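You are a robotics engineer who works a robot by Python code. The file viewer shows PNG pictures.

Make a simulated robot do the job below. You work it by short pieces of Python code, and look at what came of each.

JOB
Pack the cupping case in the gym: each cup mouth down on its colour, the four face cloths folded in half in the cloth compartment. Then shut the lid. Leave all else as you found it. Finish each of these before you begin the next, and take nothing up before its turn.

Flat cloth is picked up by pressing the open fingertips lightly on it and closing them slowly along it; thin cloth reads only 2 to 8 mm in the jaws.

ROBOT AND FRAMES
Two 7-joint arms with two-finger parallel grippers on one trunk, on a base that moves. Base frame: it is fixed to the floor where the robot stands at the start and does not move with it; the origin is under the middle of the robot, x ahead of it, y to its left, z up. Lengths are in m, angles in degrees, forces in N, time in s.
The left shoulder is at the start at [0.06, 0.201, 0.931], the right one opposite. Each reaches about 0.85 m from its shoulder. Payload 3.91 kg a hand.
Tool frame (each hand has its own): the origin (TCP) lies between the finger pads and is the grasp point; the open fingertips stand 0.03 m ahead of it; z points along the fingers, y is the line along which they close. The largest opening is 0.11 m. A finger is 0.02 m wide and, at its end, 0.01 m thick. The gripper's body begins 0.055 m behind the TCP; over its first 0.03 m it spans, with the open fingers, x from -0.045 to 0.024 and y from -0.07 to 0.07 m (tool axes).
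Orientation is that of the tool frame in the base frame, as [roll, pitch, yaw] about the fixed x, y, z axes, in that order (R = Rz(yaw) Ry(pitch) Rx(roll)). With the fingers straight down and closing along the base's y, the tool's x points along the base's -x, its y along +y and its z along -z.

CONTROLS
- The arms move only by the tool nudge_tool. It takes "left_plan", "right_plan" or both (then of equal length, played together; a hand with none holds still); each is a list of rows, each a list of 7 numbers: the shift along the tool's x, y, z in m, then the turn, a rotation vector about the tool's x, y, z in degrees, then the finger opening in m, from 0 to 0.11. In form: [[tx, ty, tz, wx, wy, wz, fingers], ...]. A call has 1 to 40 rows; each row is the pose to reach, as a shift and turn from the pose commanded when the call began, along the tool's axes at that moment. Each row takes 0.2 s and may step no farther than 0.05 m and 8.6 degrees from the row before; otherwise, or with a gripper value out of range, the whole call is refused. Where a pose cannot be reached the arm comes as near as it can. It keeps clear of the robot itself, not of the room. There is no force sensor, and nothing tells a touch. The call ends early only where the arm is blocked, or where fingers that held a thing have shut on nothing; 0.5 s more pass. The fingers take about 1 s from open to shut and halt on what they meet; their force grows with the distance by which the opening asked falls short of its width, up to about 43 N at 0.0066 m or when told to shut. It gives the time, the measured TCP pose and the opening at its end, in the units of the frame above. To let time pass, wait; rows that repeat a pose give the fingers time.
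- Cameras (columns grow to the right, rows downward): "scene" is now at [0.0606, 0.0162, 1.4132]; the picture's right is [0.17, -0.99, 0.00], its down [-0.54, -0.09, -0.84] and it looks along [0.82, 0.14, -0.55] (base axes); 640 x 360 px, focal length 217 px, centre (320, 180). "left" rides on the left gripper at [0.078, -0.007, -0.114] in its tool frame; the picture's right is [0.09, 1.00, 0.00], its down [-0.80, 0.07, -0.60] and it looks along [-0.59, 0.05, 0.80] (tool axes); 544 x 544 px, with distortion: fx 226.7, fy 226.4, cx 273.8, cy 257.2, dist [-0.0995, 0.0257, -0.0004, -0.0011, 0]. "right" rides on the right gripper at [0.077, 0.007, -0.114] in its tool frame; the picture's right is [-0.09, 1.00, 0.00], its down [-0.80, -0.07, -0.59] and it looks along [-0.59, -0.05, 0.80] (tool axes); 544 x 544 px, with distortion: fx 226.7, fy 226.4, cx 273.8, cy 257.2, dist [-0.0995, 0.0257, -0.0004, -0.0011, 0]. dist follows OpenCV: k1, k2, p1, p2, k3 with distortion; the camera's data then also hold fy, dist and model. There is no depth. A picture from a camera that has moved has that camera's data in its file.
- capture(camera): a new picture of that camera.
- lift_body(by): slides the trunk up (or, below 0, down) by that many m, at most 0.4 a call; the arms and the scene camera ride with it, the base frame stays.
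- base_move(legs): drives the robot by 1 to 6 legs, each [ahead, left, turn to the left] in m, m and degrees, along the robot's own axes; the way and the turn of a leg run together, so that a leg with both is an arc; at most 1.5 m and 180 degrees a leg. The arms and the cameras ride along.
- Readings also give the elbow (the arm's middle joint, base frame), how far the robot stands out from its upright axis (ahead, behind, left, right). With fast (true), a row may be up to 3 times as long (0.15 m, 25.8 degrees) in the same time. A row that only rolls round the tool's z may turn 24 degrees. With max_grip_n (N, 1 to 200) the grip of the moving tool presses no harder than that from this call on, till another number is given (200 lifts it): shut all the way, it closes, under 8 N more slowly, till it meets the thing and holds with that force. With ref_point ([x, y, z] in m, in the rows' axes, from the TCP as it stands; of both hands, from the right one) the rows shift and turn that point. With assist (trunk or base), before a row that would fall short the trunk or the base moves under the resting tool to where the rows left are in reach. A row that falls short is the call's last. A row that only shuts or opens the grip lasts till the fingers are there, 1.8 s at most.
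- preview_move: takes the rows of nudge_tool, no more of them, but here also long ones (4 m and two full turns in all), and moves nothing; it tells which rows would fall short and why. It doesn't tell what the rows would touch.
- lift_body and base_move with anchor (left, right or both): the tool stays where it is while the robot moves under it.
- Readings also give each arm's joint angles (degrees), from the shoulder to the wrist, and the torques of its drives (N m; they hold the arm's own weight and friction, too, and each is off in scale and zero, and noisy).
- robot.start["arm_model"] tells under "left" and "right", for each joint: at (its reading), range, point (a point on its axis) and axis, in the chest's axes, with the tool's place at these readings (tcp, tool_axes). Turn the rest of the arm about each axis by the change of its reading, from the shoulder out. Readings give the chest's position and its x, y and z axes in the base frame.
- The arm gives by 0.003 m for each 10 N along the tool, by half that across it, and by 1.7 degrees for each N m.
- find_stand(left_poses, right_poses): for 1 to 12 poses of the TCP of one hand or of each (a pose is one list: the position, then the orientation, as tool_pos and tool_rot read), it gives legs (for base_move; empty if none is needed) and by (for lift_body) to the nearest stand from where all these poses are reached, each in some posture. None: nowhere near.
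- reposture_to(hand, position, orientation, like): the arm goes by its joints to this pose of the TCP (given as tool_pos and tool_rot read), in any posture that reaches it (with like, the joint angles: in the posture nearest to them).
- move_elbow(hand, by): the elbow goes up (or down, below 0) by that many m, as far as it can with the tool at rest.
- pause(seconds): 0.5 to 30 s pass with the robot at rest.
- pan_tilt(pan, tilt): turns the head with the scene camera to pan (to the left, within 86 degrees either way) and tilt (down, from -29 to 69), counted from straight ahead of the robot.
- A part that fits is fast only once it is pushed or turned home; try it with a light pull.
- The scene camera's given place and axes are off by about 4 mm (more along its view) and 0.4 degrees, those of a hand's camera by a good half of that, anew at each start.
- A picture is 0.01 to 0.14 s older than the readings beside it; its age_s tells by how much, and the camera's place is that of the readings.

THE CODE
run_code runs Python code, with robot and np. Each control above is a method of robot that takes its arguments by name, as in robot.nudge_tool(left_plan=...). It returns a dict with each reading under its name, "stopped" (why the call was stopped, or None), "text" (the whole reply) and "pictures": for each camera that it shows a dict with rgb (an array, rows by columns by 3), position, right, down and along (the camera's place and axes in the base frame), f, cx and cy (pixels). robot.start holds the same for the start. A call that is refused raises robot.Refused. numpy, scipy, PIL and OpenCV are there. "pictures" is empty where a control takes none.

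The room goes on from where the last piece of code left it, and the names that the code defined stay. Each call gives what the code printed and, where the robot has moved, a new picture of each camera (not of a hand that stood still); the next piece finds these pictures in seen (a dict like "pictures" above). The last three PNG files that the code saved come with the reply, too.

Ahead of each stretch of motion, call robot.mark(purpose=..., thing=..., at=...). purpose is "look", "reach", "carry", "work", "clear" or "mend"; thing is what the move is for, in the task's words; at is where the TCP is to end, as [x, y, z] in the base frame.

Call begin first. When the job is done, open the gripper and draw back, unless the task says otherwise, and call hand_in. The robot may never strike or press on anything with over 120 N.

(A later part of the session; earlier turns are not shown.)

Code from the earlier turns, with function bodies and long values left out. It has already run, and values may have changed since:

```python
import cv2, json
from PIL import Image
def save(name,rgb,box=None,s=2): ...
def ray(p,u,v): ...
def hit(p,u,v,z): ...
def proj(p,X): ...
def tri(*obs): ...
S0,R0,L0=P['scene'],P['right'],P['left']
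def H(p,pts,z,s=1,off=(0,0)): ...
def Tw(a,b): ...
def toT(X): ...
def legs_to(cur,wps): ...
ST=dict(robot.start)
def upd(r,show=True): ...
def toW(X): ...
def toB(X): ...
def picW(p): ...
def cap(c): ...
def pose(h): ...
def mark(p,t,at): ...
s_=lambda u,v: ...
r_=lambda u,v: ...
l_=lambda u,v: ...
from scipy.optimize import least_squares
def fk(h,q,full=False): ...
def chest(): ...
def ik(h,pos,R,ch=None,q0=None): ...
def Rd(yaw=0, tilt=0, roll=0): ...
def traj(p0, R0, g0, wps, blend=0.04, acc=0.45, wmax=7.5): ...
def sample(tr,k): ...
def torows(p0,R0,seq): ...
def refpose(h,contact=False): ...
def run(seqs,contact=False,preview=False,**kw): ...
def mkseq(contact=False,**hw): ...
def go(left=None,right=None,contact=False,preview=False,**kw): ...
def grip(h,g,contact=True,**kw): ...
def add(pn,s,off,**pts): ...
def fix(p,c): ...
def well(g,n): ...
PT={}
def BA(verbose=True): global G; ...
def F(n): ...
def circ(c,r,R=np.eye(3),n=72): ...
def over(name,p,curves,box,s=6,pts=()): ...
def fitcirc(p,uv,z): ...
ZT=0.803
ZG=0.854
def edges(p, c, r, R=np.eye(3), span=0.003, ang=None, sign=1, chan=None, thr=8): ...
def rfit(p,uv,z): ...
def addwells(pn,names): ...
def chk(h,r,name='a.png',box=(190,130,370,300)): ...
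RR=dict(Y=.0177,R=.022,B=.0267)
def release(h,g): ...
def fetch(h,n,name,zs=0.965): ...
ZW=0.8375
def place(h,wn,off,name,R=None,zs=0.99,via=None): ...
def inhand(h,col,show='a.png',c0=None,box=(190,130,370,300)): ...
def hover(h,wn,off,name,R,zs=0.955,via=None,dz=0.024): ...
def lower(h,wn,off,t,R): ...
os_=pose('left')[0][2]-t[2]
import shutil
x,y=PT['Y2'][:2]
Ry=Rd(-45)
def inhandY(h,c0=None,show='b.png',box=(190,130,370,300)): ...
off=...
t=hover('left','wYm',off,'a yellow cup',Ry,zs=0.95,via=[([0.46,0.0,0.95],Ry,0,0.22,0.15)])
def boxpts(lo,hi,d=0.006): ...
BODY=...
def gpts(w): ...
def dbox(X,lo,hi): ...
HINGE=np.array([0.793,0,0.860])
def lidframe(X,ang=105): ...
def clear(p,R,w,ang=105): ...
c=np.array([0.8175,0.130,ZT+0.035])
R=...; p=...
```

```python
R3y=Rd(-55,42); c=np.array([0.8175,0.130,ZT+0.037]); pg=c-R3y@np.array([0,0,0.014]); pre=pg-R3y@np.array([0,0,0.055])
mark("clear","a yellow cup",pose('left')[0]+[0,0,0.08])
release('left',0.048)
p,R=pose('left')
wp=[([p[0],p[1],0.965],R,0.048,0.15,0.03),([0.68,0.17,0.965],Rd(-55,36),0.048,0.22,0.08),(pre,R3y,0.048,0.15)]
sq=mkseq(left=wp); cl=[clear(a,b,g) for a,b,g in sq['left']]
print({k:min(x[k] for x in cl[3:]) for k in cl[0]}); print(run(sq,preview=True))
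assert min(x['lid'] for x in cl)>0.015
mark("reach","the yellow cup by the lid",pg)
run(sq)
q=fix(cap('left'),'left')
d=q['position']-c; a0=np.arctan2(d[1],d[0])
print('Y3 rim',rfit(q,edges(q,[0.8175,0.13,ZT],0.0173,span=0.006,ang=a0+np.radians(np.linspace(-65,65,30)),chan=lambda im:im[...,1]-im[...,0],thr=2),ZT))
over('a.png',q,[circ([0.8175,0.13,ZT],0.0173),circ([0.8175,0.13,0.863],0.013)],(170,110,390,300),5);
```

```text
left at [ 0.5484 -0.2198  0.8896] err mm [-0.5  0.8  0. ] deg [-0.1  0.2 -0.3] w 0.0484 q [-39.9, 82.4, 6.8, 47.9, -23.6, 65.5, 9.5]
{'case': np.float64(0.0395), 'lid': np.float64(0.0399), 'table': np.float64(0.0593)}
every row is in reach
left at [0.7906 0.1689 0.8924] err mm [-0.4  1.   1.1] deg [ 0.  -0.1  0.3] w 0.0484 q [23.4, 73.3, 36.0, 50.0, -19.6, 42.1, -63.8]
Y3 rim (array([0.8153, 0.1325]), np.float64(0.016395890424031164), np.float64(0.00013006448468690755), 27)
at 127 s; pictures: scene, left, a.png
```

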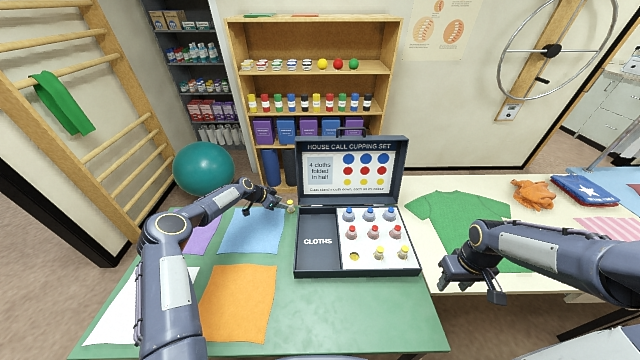

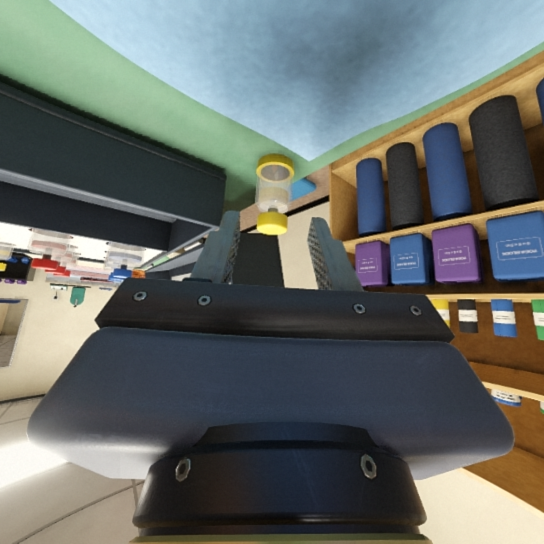

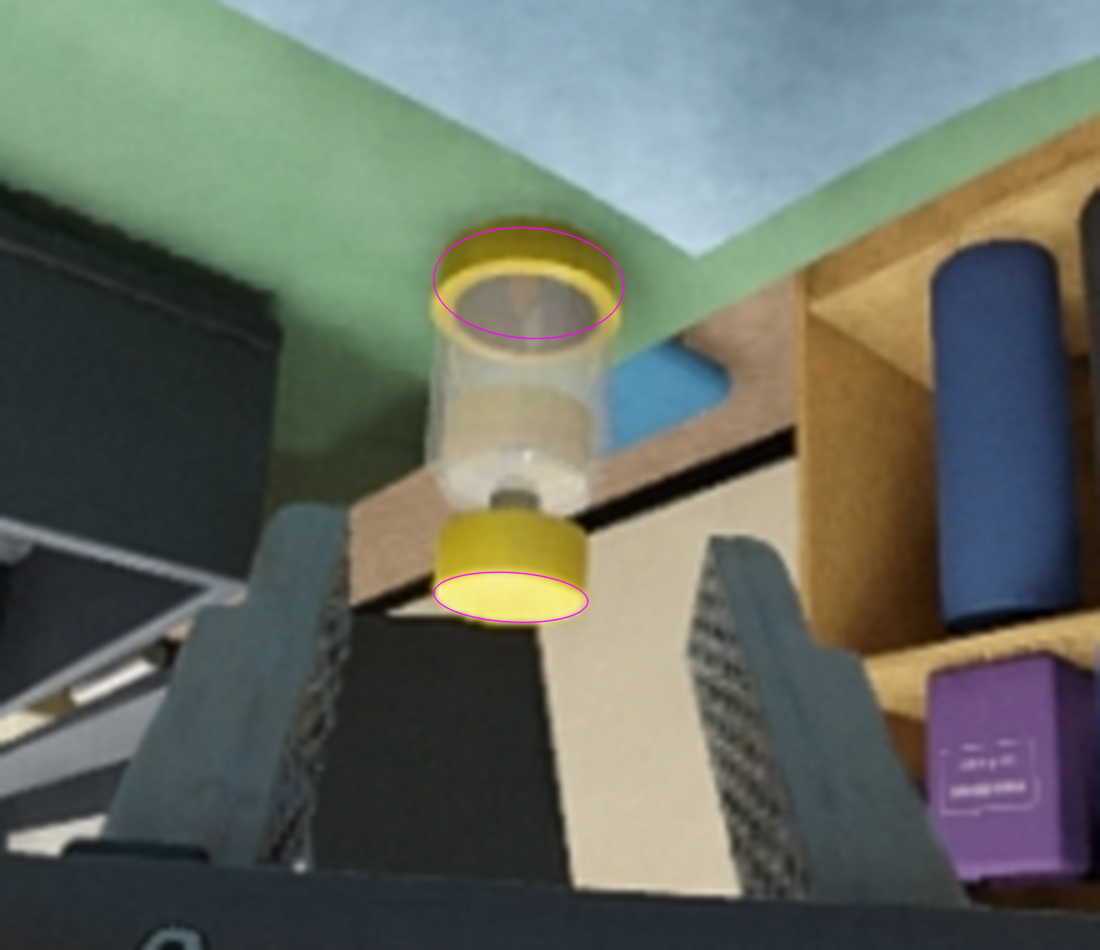

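```python
c=np.array([0.8175,0.130,0.838]); pg=c-R3y@np.array([0,0,0.017])
go(left=[(pg,R3y,0.048,0.06)])
grip('left',0.0)
q=fix(cap('left'),'left'); p,R=pose('left')
d=q['position']-c; a0=np.arctan2(d[1],d[0])
uv=edges(q,[0.8175,0.13,0.8015],0.0173,span=0.006,ang=a0+np.radians(np.linspace(-65,65,30)),chan=lambda im:im[...,1]-im[...,0],thr=2)
print('Y3 rim',rfit(q,uv,0.8015),rfit(q,uv,0.803))
over('a.png',q,[circ([0.8175,0.13,0.8015],0.0173),circ([0.8175,0.13,0.863],0.013)],(190,140,370,300),6);
```

```text
left at [0.8104 0.1389 0.8506] err mm [-0.5 -0.4 -0. ] deg [ 0.   0.  -0.3] w 0.0484 q [19.0, 82.2, 35.6, 39.1, -19.8, 43.2, -65.9]
left at [0.811  0.1377 0.8507] err mm [-0.  -1.6  0.1] deg [ 0.2 -0.1 -0.3] w 0.0313 q [18.8, 82.2, 35.5, 39.0, -19.8, 43.1, -65.8]
Y3 rim (array([0.8168, 0.129 ]), np.float64(0.016439116802024673), np.float64(0.0002515891124001531), 29) (array([0.8152, 0.1311]), np.float64(0.016137602652114037), np.float64(0.00024697465054934336), 29)
at 131 s; pictures: scene, left, a.png
```

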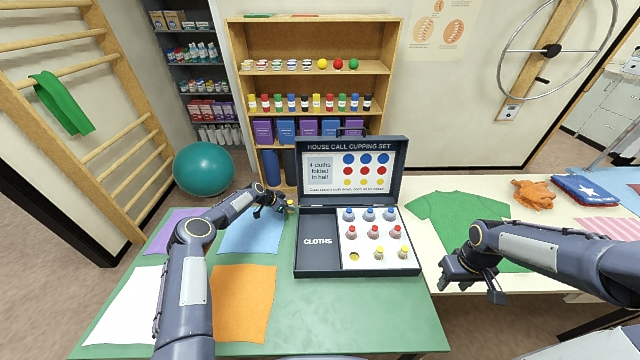

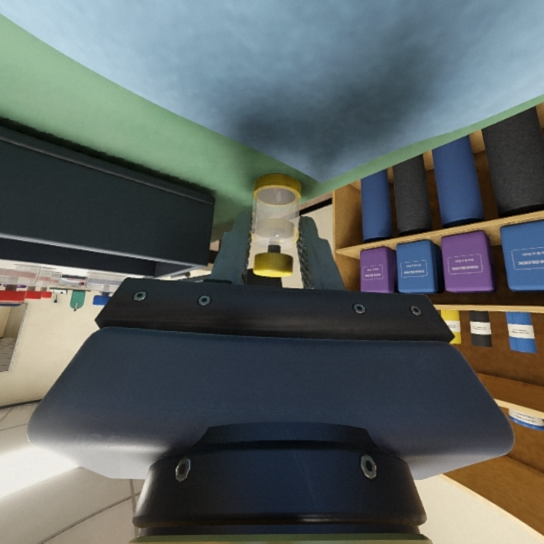

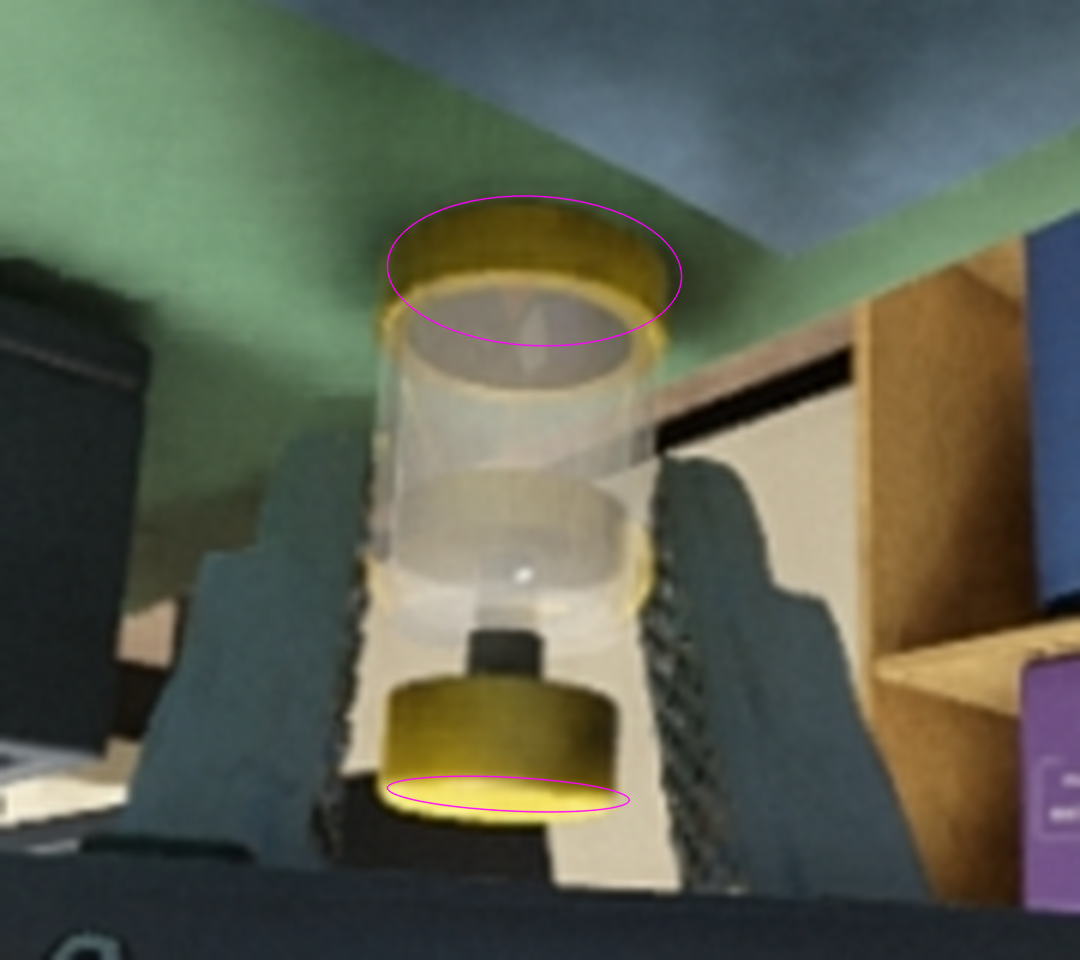

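```python
p,R=pose('left'); off=R.T@(np.array([0.8168,0.1295,ZT])-p); off[1]=0.0; print(off)
Rp=R
w=well(G,'wYl'); t=np.array([w[0],w[1],ZW])-Rp@off+[-0.0004,-0.0002,0]
mark("carry","the last yellow cup",t)
wp=[(p+[-0.003,0.006,0.03],Rp,0,0.08,0.015),(p+[-0.06,0.02,0.095],Rp,0,0.15,0.04),(t+[0,0.09,0.065],Rp,0,0.22,0.05),(t+[0,0,0.055],Rp,0,0.2,0.02),(t+[0,0,0.021],Rp,0,0.1)]
sq=mkseq(left=wp); cl=[clear(a,b,0.032) for a,b,g in sq['left']]; print({k:min(x[k] for x in cl) for k in cl[0]})
run(sq)
q=fix(cap('left'),'left'); p,R=pose('left'); print('rim over well',(p+R@off-w)*1000)
over('a.png',q,[circ(p+R@off-[0,0,0.0015],0.0168),circ(w,.0188)],(190,130,370,300),6);
```

```text
[0.0244 0.     0.0422]
{'case': np.float64(0.0181), 'lid': np.float64(0.0157), 'table': np.float64(0.0313)}
left at [ 0.542  -0.1227  0.9061] err mm [-0.   0.5 -0.1] deg [0.1 0.1 0.1] w 0.0313 q [-26.7, 58.0, 2.1, 104.5, -6.0, -10.1, -25.6]
rim over well [-0.4638  0.3815  7.4688]
at 135 s; pictures: scene, left, a.png
```

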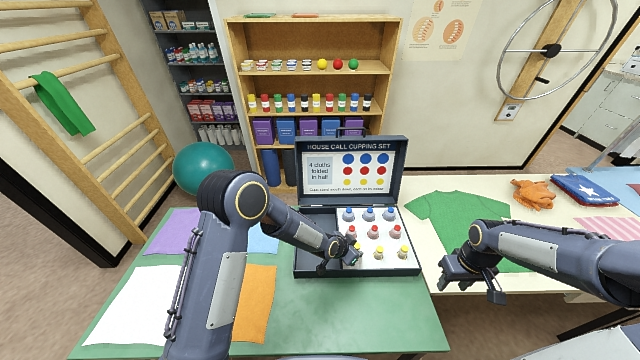

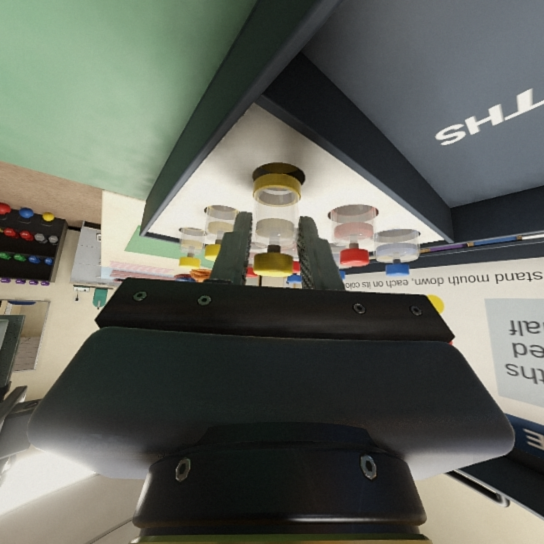

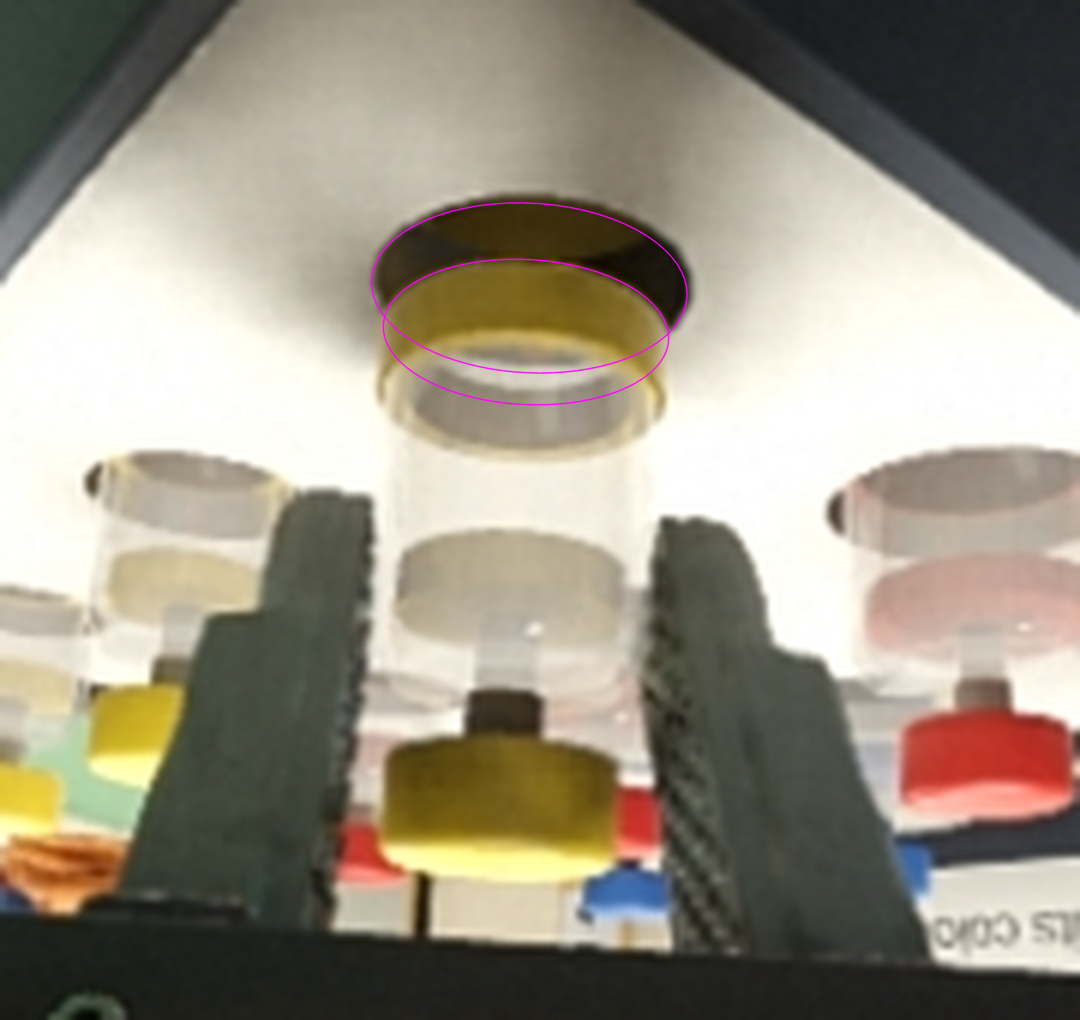

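```python
t2=t+[0.0004,0.0001,0]
go(left=[(t2+[0,0,0.014],Rp,0,0.03,0.002),(t2,Rp,0,0.03)])
q=fix(cap('left'),'left'); p,R=pose('left'); print('rim in well',(p+R@off-w)*1000)
over('a.png',q,[circ(p+R@off+[0,0,0.06],0.013),circ(w,.0188)],(190,130,370,300),6);
```

```text
left at [ 0.5388 -0.1184  0.8892] err mm [-3.6  4.7  4. ] deg [ 0.2  0.2 -0. ] w 0.0319 q [-25.7, 60.3, 2.1, 104.5, -6.7, -12.0, -25.9]
rim in well [-3.7095  4.7818 -9.4658]
at 136 s; pictures: scene, left, a.png
```

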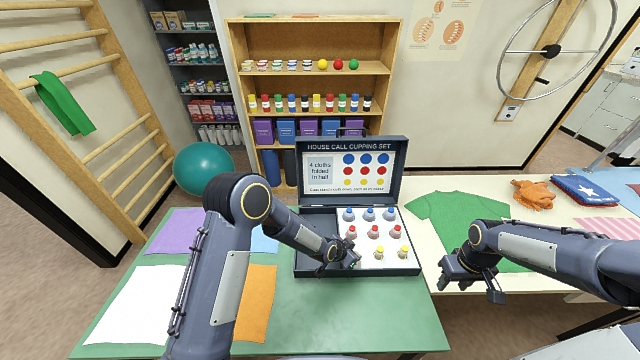

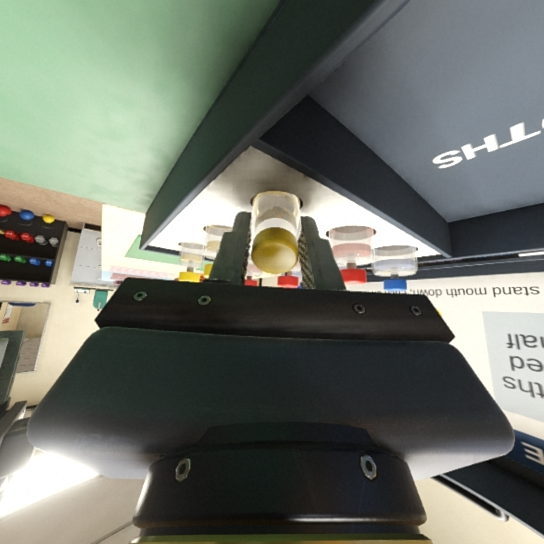

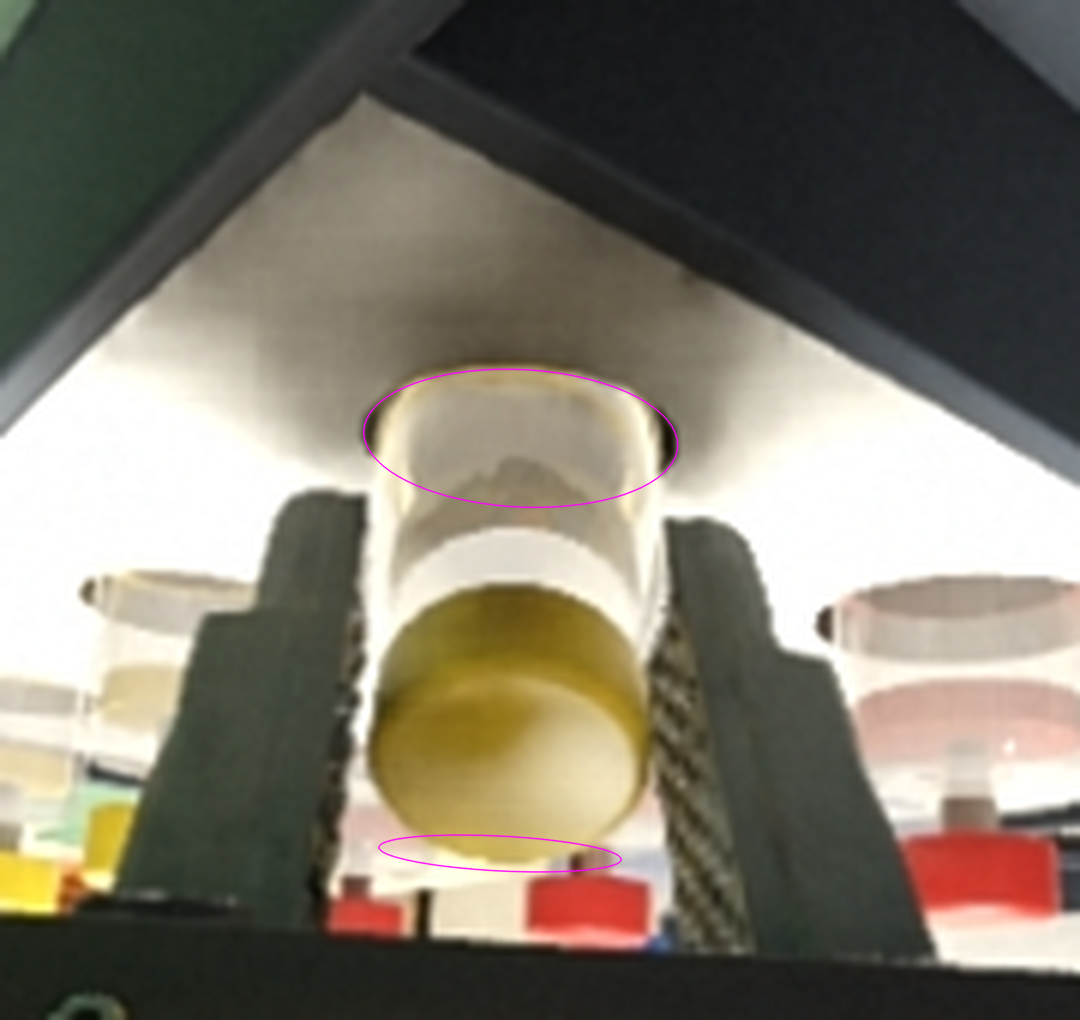

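```python
def fitcup(q,p,R,obs,x0):
    # cup in the jaws: foot centre (tool x,z) and the angle of its axis about tool y; obs: list of (height,radius,uv list)
    def model(x):
        ax=np.array([np.sin(x[2]),0,-np.cos(x[2])]); b=np.array([x[0],x[3],x[1]])
        Rc=np.stack([np.cross([0,1,0],ax),[0,1,0],ax],1); return p+R@b,R@Rc
    def f(x):
        b,Rc=model(x); res=[]
        for h,r,uv in obs:
            c=proj(q,circ(b+Rc[:,2]*h,r,Rc,720))
            res+=[np.min(np.linalg.norm(c-w_,axis=1)) for w_ in uv]
        return np.r_[res,x[3]*1000]
    s=least_squares(f,x0,x_scale=[.001,.001,.02,.001],diff_step=None); b,Rc=model(s.x)
    return s.x,b,Rc,np.sqrt(np.mean(s.fun**2))
z6=lambda L,o=(190,130):[(u/6+o[0],v/6+o[1]) for u,v in L]
obs=[(0.0615,0.0125,z6([(372,755),(410,700),(515,675),(610,712),(648,775),(600,838),(508,862),(410,825)])),(0.0515,0.0125,z6([(385,660),(440,602),(520,584),(600,612),(638,670)]))]
x,b,Rc,e=fitcup(q,p,R,obs,[0.005,0.05,0.0,0]); print(x,np.degrees(x[2]),b-w,Rc[:,2],e)
over('a.png',q,[circ(b+Rc[:,2]*h,r,Rc) for h,r in((0,.0168),(.0515,.0125),(.0615,.0125))]+[circ(w,.0188)],(190,130,370,300),6);
S=fix(cap('scene'),'scene'); save('b.png',S['rgb'],(310,200,430,290),10)
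```

```text
[ 0.0203  0.0426 -0.2231 -0.001 ] -12.782527024398002 [-0.0026  0.0015 -0.007 ] [-0.2765  0.3948  0.8762] 0.7379510444004197
at 136 s; pictures: a.png, b.png
```

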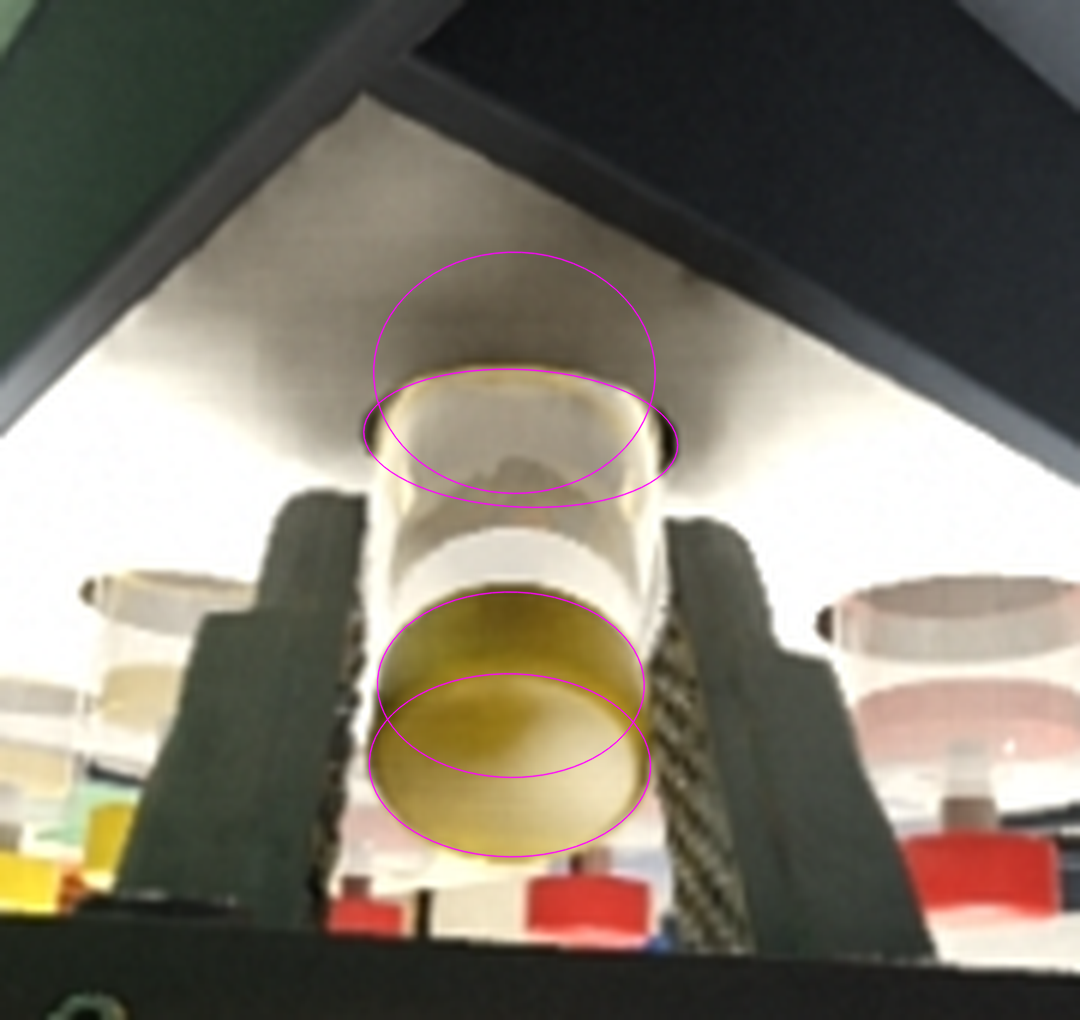

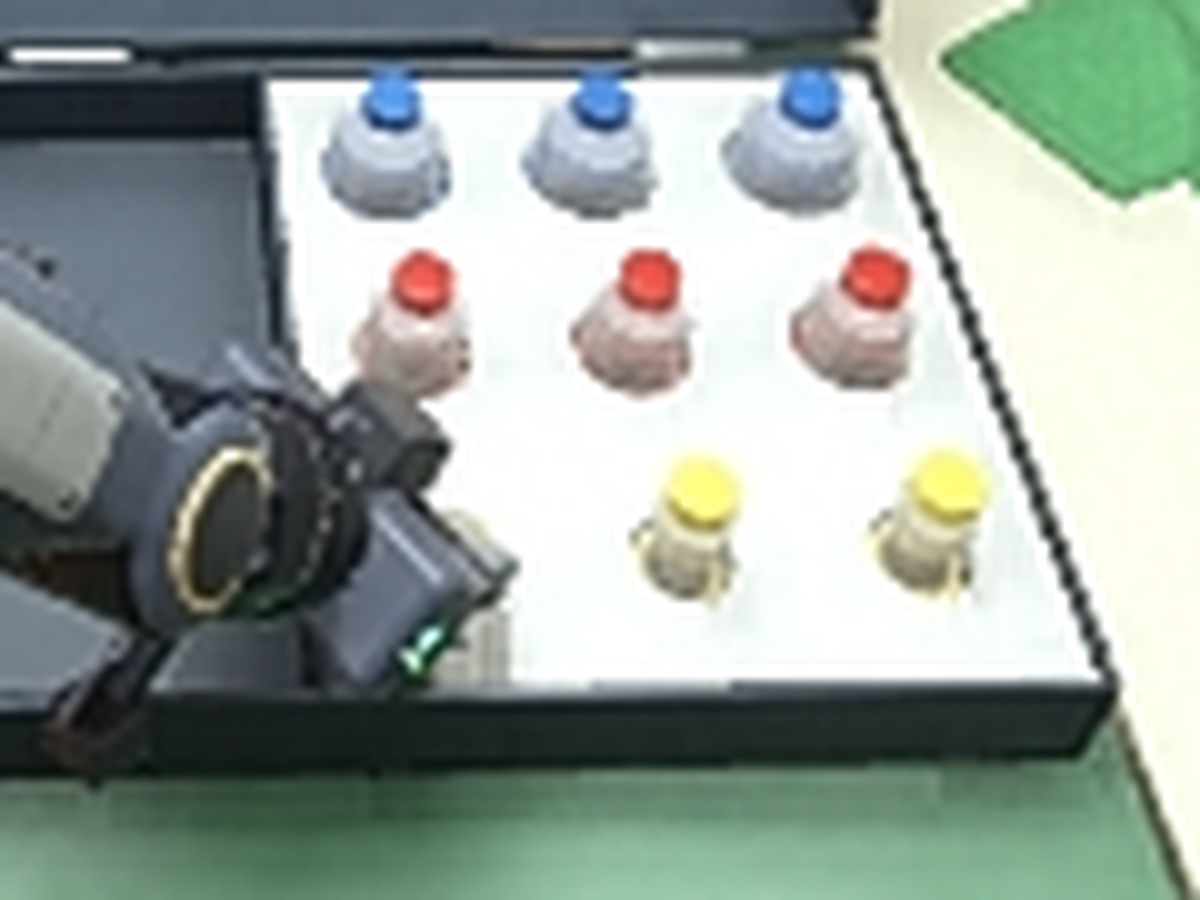

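```python
off=np.array([x[0],0,x[1]]); Rn=Rd(-55,12.8)
t=np.array([w[0],w[1],ZW])-Rn@off
mark("mend","the last yellow cup",t)
go(left=[(p+Rc[:,2]*0.012+[0,0,0.012],Rp,0,0.05,0.01),(t+[0,0,0.03],Rn,0,0.06)],contact=True)
q=fix(cap('left'),'left'); p,R=pose('left')
save('b.png',q['rgb'],(220,150,330,290),9)
b=p+R@off
over('a.png',q,[circ(b+[0,0,h],r) for h,r in((0,.0168),(.0515,.0125),(.0615,.0125))]+[circ(w,.0188)],(220,150,330,290),9);
```

```text
left at [ 0.5545 -0.1391  0.9147] err mm [0.4 0.5 1.2] deg [-0.4 -0.3  0.1] w 0.0317 q [-42.8, 63.9, -12.0, 79.7, -2.0, 36.3, -16.7]
at 139 s; pictures: scene, left, b.png, a.png
```

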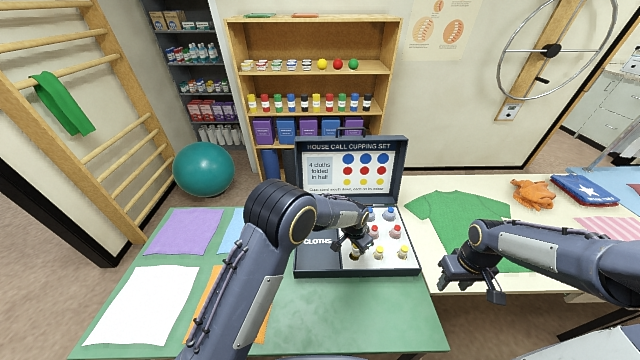

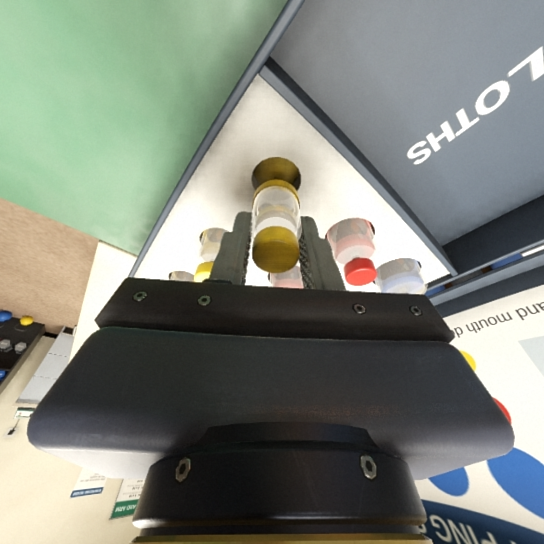

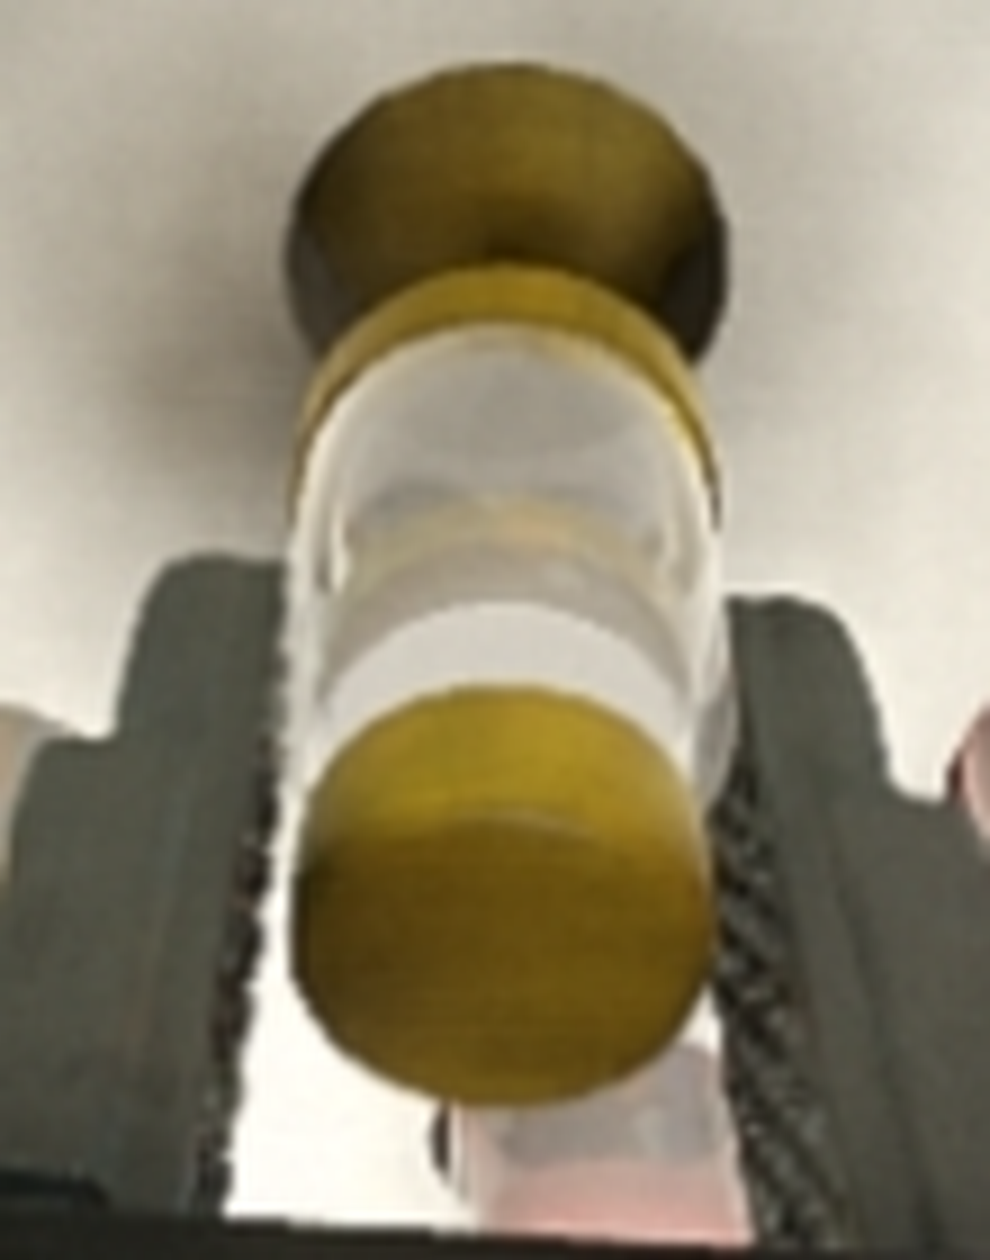

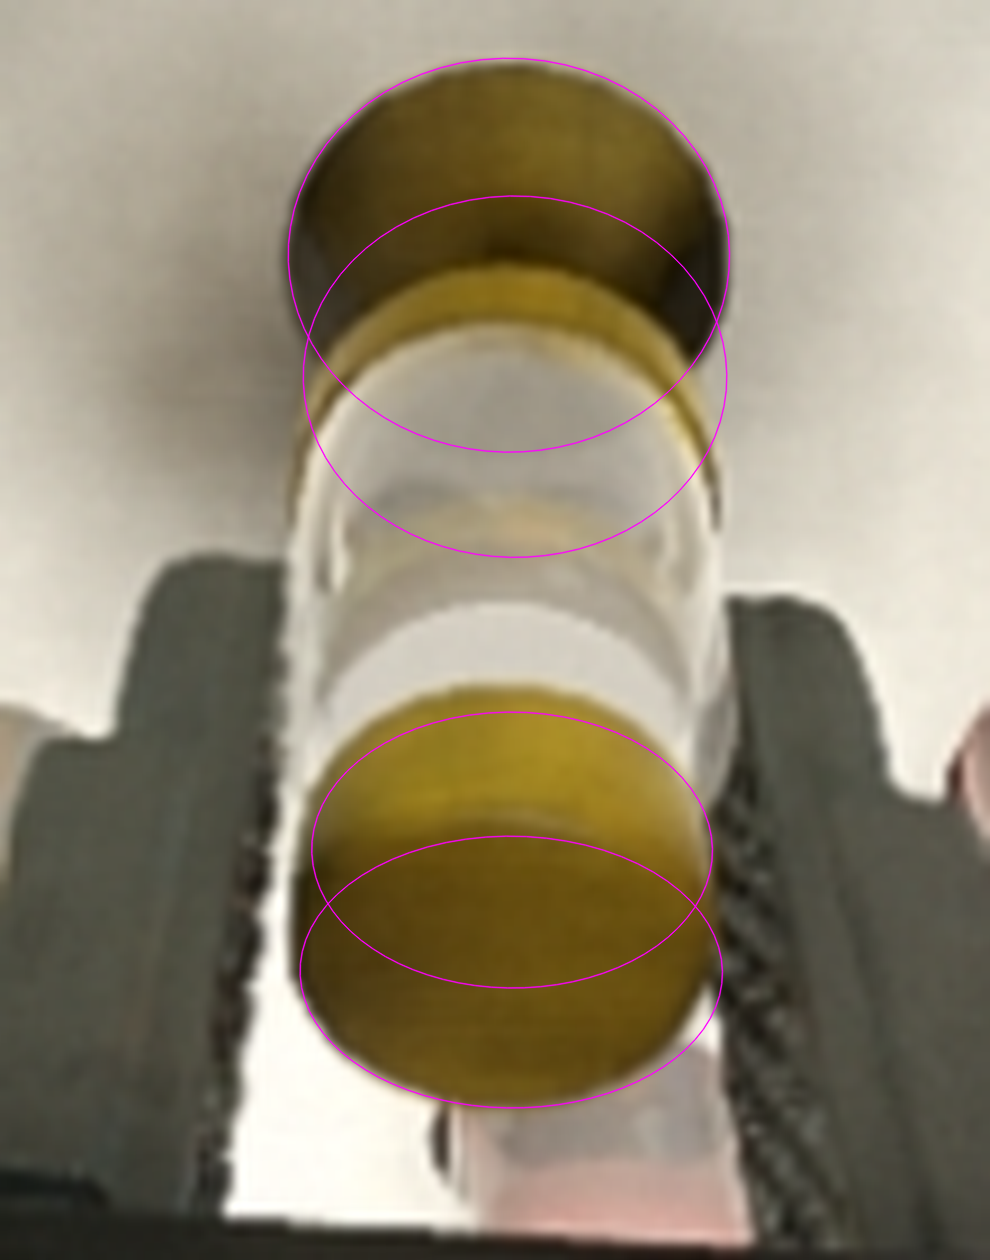

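```python
z9=lambda L:[(u/9+220,v/9+150) for u,v in L]; z5=lambda L:[(u/5+190,v/5+130) for u,v in L]
views=[
 dict(rim=z9([(510,261),(410,290),(340,358),(303,425),(610,290),(680,358),(712,440)]),ring=z9([(510,323),(400,352),(330,420),(620,355),(690,430)]),kb=z9([(510,685),(400,710),(330,772),(620,712),(688,780)]),kt=z9([(505,1108),(390,1080),(320,1020),(293,950),(620,1080),(690,1015),(718,945),(510,815)])),
 dict(rim=z5([(425,301),(370,316),(333,350),(480,318),(516,352)]),kb=z5([(428,494),(370,512),(335,548),(488,514),(520,550)]),kt=z5([(428,720),(365,702),(328,665),(319,630),(490,703),(528,665),(538,632)])),
 dict(rim=z6([(520,260),(440,276),(392,310),(600,278),(650,312)]),ring=z6([(520,331),(440,345),(379,392),(600,347),(667,402),(520,463)]),kb=z6([(505,735),(420,748),(386,770),(585,753),(617,780)]),kt=z6([(500,842),(500,882),(383,858),(617,866)]))]
def fall(x):
    Hc,tk,rk,rr,hr=x[:5]; res=[]
    poses=[(x[5],x[6],x[7],x[8]),(x[9],0.0526,0.0,x[10]),(x[11],(0.0492-x[11]*np.sin(np.radians(42)))/np.cos(np.radians(42)),np.radians(-42),x[12])]
    for V,(bx,bz,a,by) in zip(views,poses):
        ax=np.array([np.sin(a),0,-np.cos(a)]); Rc=R@np.stack([np.cross([0,1,0],ax),[0,1,0],ax],1); b=p+R@np.array([bx,by,bz])
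        for k,uv in V.items():
            h,r=dict(rim=(0,rr),ring=(hr,rr),kb=(Hc-tk,rk),kt=(Hc,rk))[k]
            c=proj(q,circ(b+Rc[:,2]*h,r,Rc,1440)); m=c.mean(0)
            for w_ in uv:
                d=np.linalg.norm(c-w_,axis=1); i=d.argmin(); tt=c[(i+1)%1439]-c[i-1 if i else -2]; nn=np.array([tt[1],-tt[0]])/np.linalg.norm(tt)
                res.append((w_-c[i])@nn/0.3)
    return np.r_[res,(Hc-0.0615)/0.001,(rr-0.017)/0.0005]
s=least_squares(fall,[.0615,.01,.0125,.017,.008,.015,.045,-.15,0,.0015,0,.0244,0],x_scale=[.001]*7+[.02]+[.001]*5,diff_step=None)
sd=np.sqrt(np.diag(np.linalg.inv(s.jac.T@s.jac))); print(s.x*1000,sd*1000,np.degrees(s.x[7]),np.sqrt(np.mean(s.fun**2)))
```

```text
[  62.3574   10.6417   12.5553   16.5947    8.702    12.4671   47.304
 -110.7581   -0.0669    1.8574   -0.1002   24.6543   -0.0189] [0.1095 0.1273 0.0551 0.0866 0.1443 0.2166 0.4377 4.2538 0.0632 0.0982
 0.0653 0.1665 0.087 ] -6.345969208713425 1.943413983024119
at 139 s; pictures: none, as the robot has not moved
```

```python
off=np.array([s.x[5],0,s.x[6]]); Rn=Rd(-55,6.3)
t=np.array([w[0]-0.0002,w[1],0.8378])-Rn@off
go(left=[(t+[0,0,0.019],Rn,0,0.04)])
q=fix(cap('left'),'left'); p,R=pose('left'); b=p+R@off; print((b-w)*1000)
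over('a.png',q,[circ(b+[0,0,h],r) for h,r in((0,.0166),(.0517,.01255),(.0624,.01255))]+[circ(w,.0188)],(220,150,330,290),9);
```

```text
left at [ 0.5522 -0.1383  0.9045] err mm [ 0.1 -1.2 -0.7] deg [0.3 0.3 0.1] w 0.0317 q [-43.7, 67.9, -13.1, 73.4, -2.5, 45.9, -15.3]
[-0.3883 -0.9914  5.2514]
at 139 s; pictures: scene, left, a.png
```

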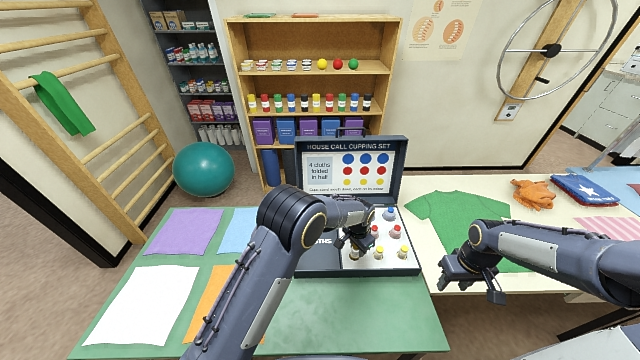

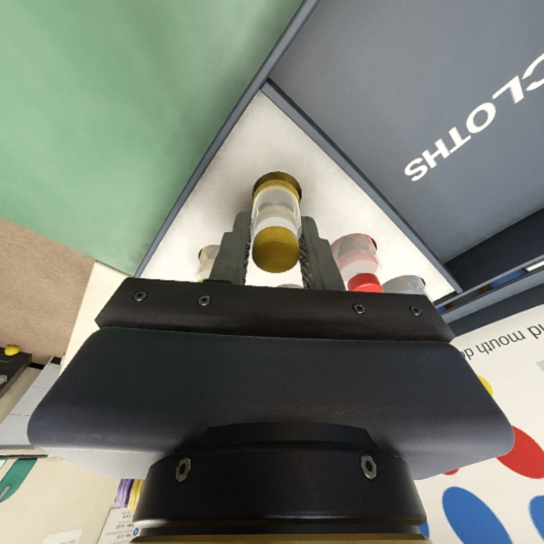

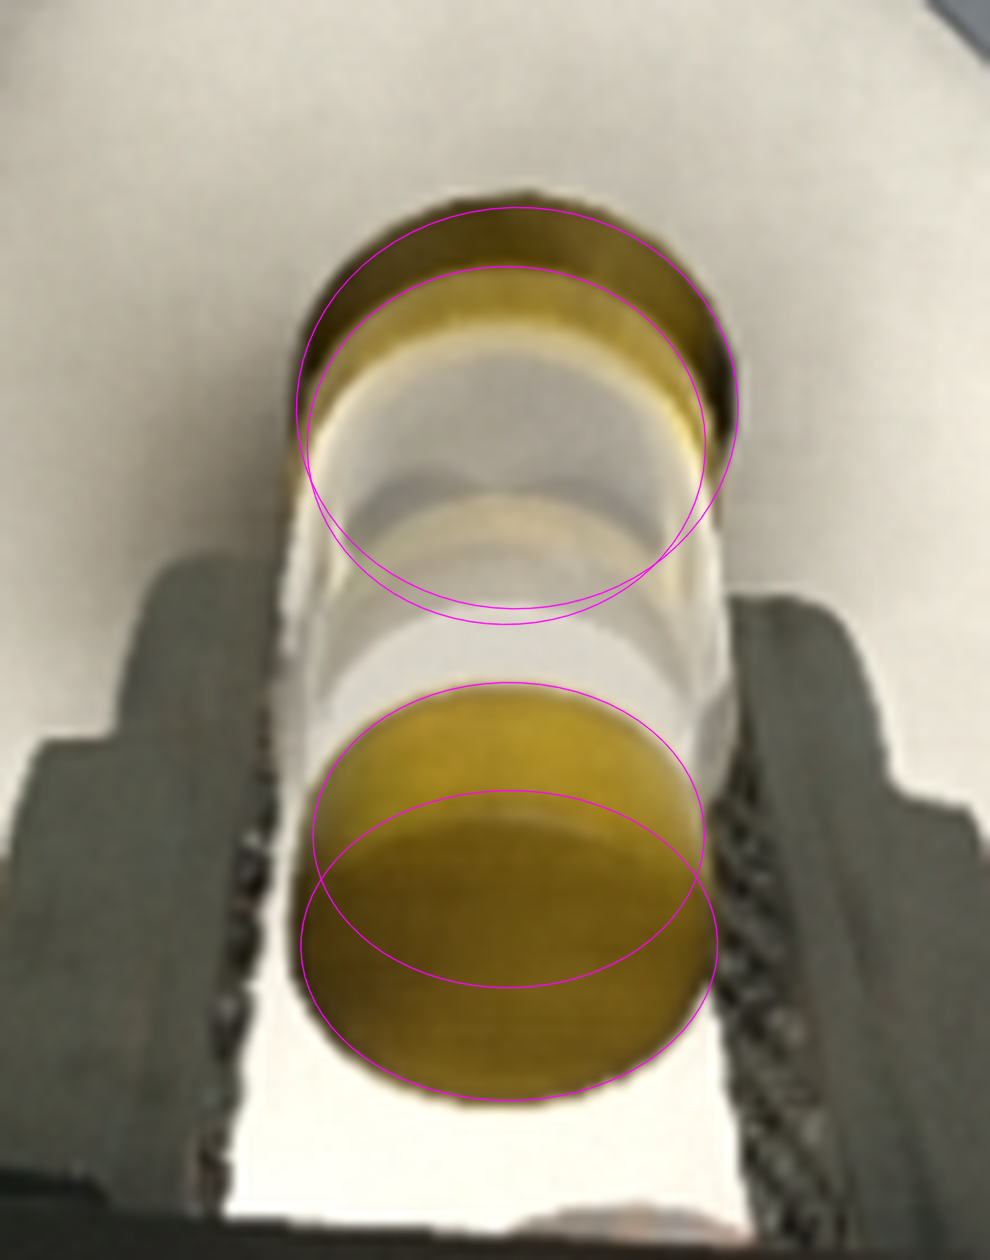

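```python
r=robot.capture(camera='left'); upd(r); q=fix(picW(r['pictures']['left']),'left'); p,R=pose('left'); b=p+R@off; print((b-w)*1000,q['age_s'],ST['t'])
a0=np.radians(125)
print(rfit(q,edges(q,w,.0188,ang=a0+np.radians(np.linspace(-80,80,40))),G[2]),w)
over('a.png',q,[circ(b+[0,0,h],r_) for h,r_ in((0,.0166),(.0624,.01255))]+[circ(w,.0188)],(220,150,330,290),7);
```

```text
[-0.3883 -0.9914  5.2514] 0.127 139.4
(array([ 0.5473, -0.1307]), np.float64(0.01892705585784563), np.float64(7.363290440342054e-05), 39) [ 0.5482 -0.1312  0.8509]
at 139 s; pictures: a.png
```

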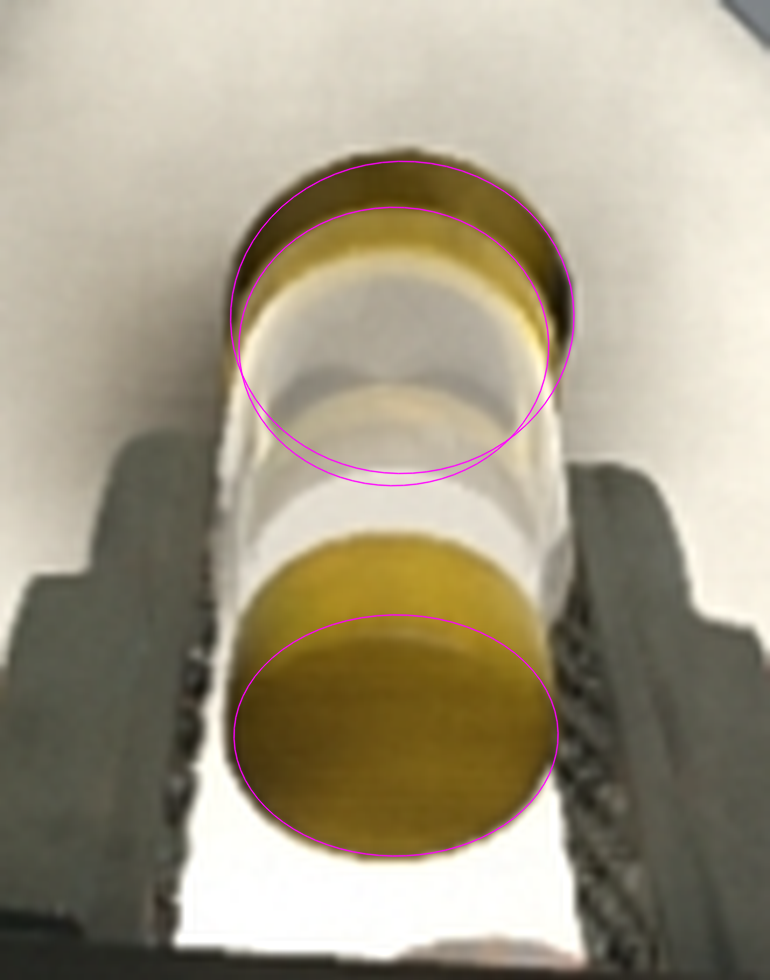

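```python
t3=p+[-0.0004,0.0013,0.8378-b[2]]
go(left=[(p+[-0.0004,0.0013,-0.001],R,0,0.01,0.0005),(t3+[0,0,0.008],R,0,0.02,0),(t3,R,0,0.025)])
q=fix(cap('left'),'left'); p,R=pose('left'); b=p+R@off; print((b-w)*1000)
over('a.png',q,[circ(b+[0,0,h],r_) for h,r_ in((.0624,.01255),)]+[circ(w,.0188)],(200,150,370,310),6);
```

```text
left at [ 0.5519 -0.1363  0.8858] err mm [ 0.1  0.7 -0.3] deg [-0.1  0.  -0. ] w 0.0317 q [-42.9, 69.6, -12.9, 73.7, -2.6, 43.6, -15.4]
[ -0.7094   0.8818 -13.4615]
at 141 s; pictures: scene, left, a.png
```

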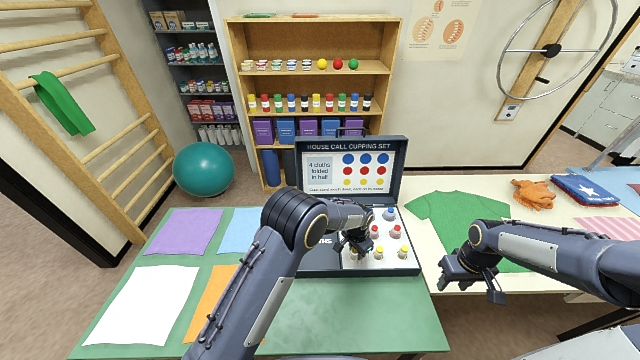

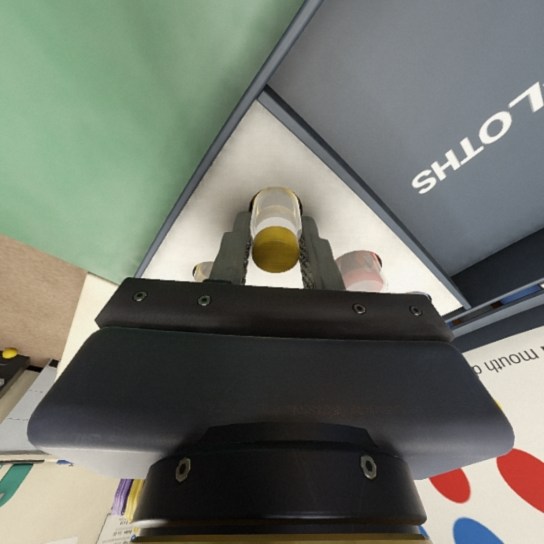

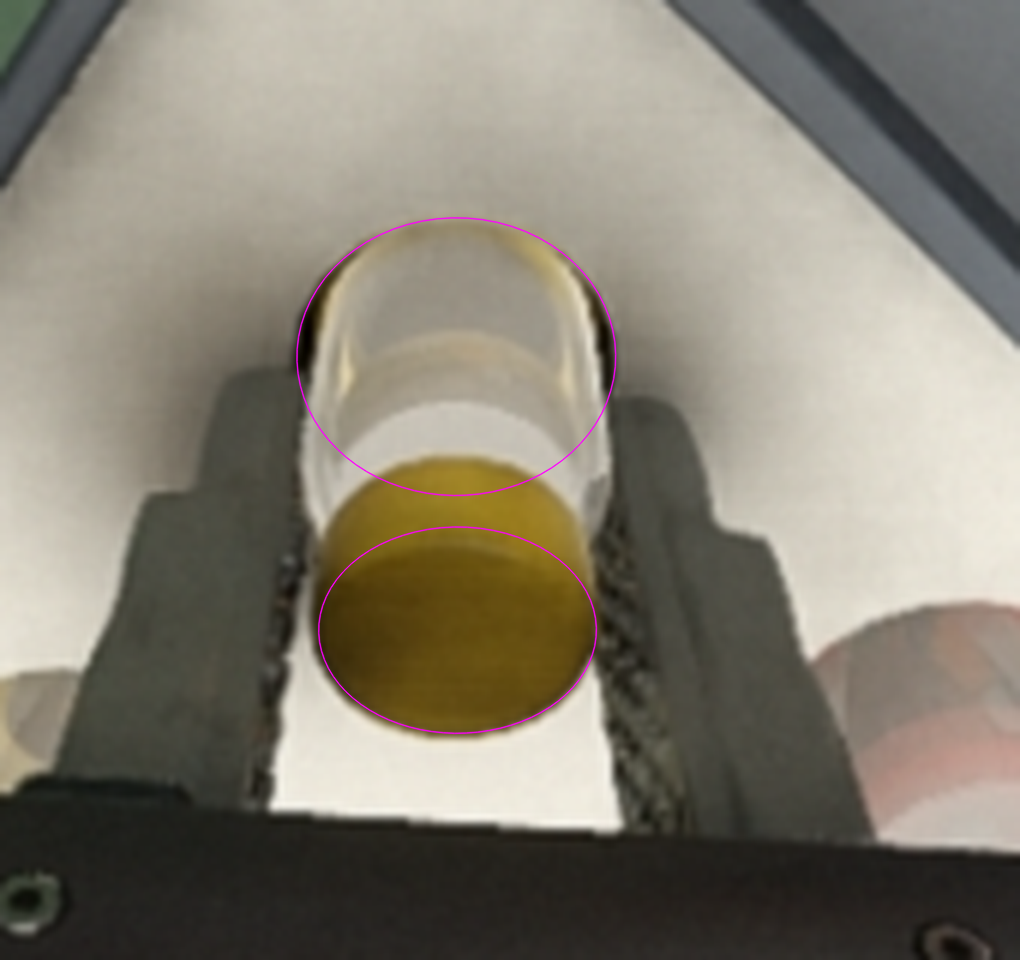

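```python
ZC=0.804
def ortho(p,x0,x1,y0,y1,z,res=0.001):
    xs=np.arange(x1,x0,-res); ys=np.arange(y1,y0,-res); X,Y=np.meshgrid(xs,ys,indexing='ij')
    Pw=np.stack([X.ravel(),Y.ravel(),np.full(X.size,z)],1); uv=proj(p,Pw)
    d=Pw-p['position']; dep=d@p['along']; bad=(dep<0.02)|(np.linalg.norm(d,axis=1)>dep*2.1); uv[bad]=-10
    uv=(uv.reshape(*X.shape,2)-0.5).astype(np.float32)
    return cv2.remap(np.asarray(p['rgb']).astype(np.uint8),uv[...,0],uv[...,1],cv2.INTER_CUBIC)
def orth(name,p,x0,x1,y0,y1,z,res=0.001,step=0.05):
    im=ortho(p,x0,x1,y0,y1,z,res).copy()
    for x in np.arange(np.ceil(x0/step)*step,x1,step):
        v=int(round((x1-x)/res)); cv2.putText(im,'%.2f'%x,(2,v-2),0,0.4,(255,0,0),1)
        for y in np.arange(np.ceil(y0/step)*step,y1,step):
            u=int(round((y1-y)/res)); cv2.drawMarker(im,(u,v),(255,0,0),0,7,1)
    for y in np.arange(np.ceil(y0/step)*step,y1,step): cv2.putText(im,'%.2f'%y,(int((y1-y)/res)-12,12),0,0.4,(255,0,0),1)
    if name: Image.fromarray(im).save(name)
    return im
orth('a.png',S,0.25,0.9,-0.15,0.75,ZC,0.0006);
orth('b.png',F('L4'),0.25,0.7,0.1,0.75,ZC,0.0006);
orth('c.png',F('L12'),0.46,0.82,-0.16,0.12,0.853,0.0004,0.02);
```

```text
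at 141 s; pictures: a.png, b.png, c.png
```

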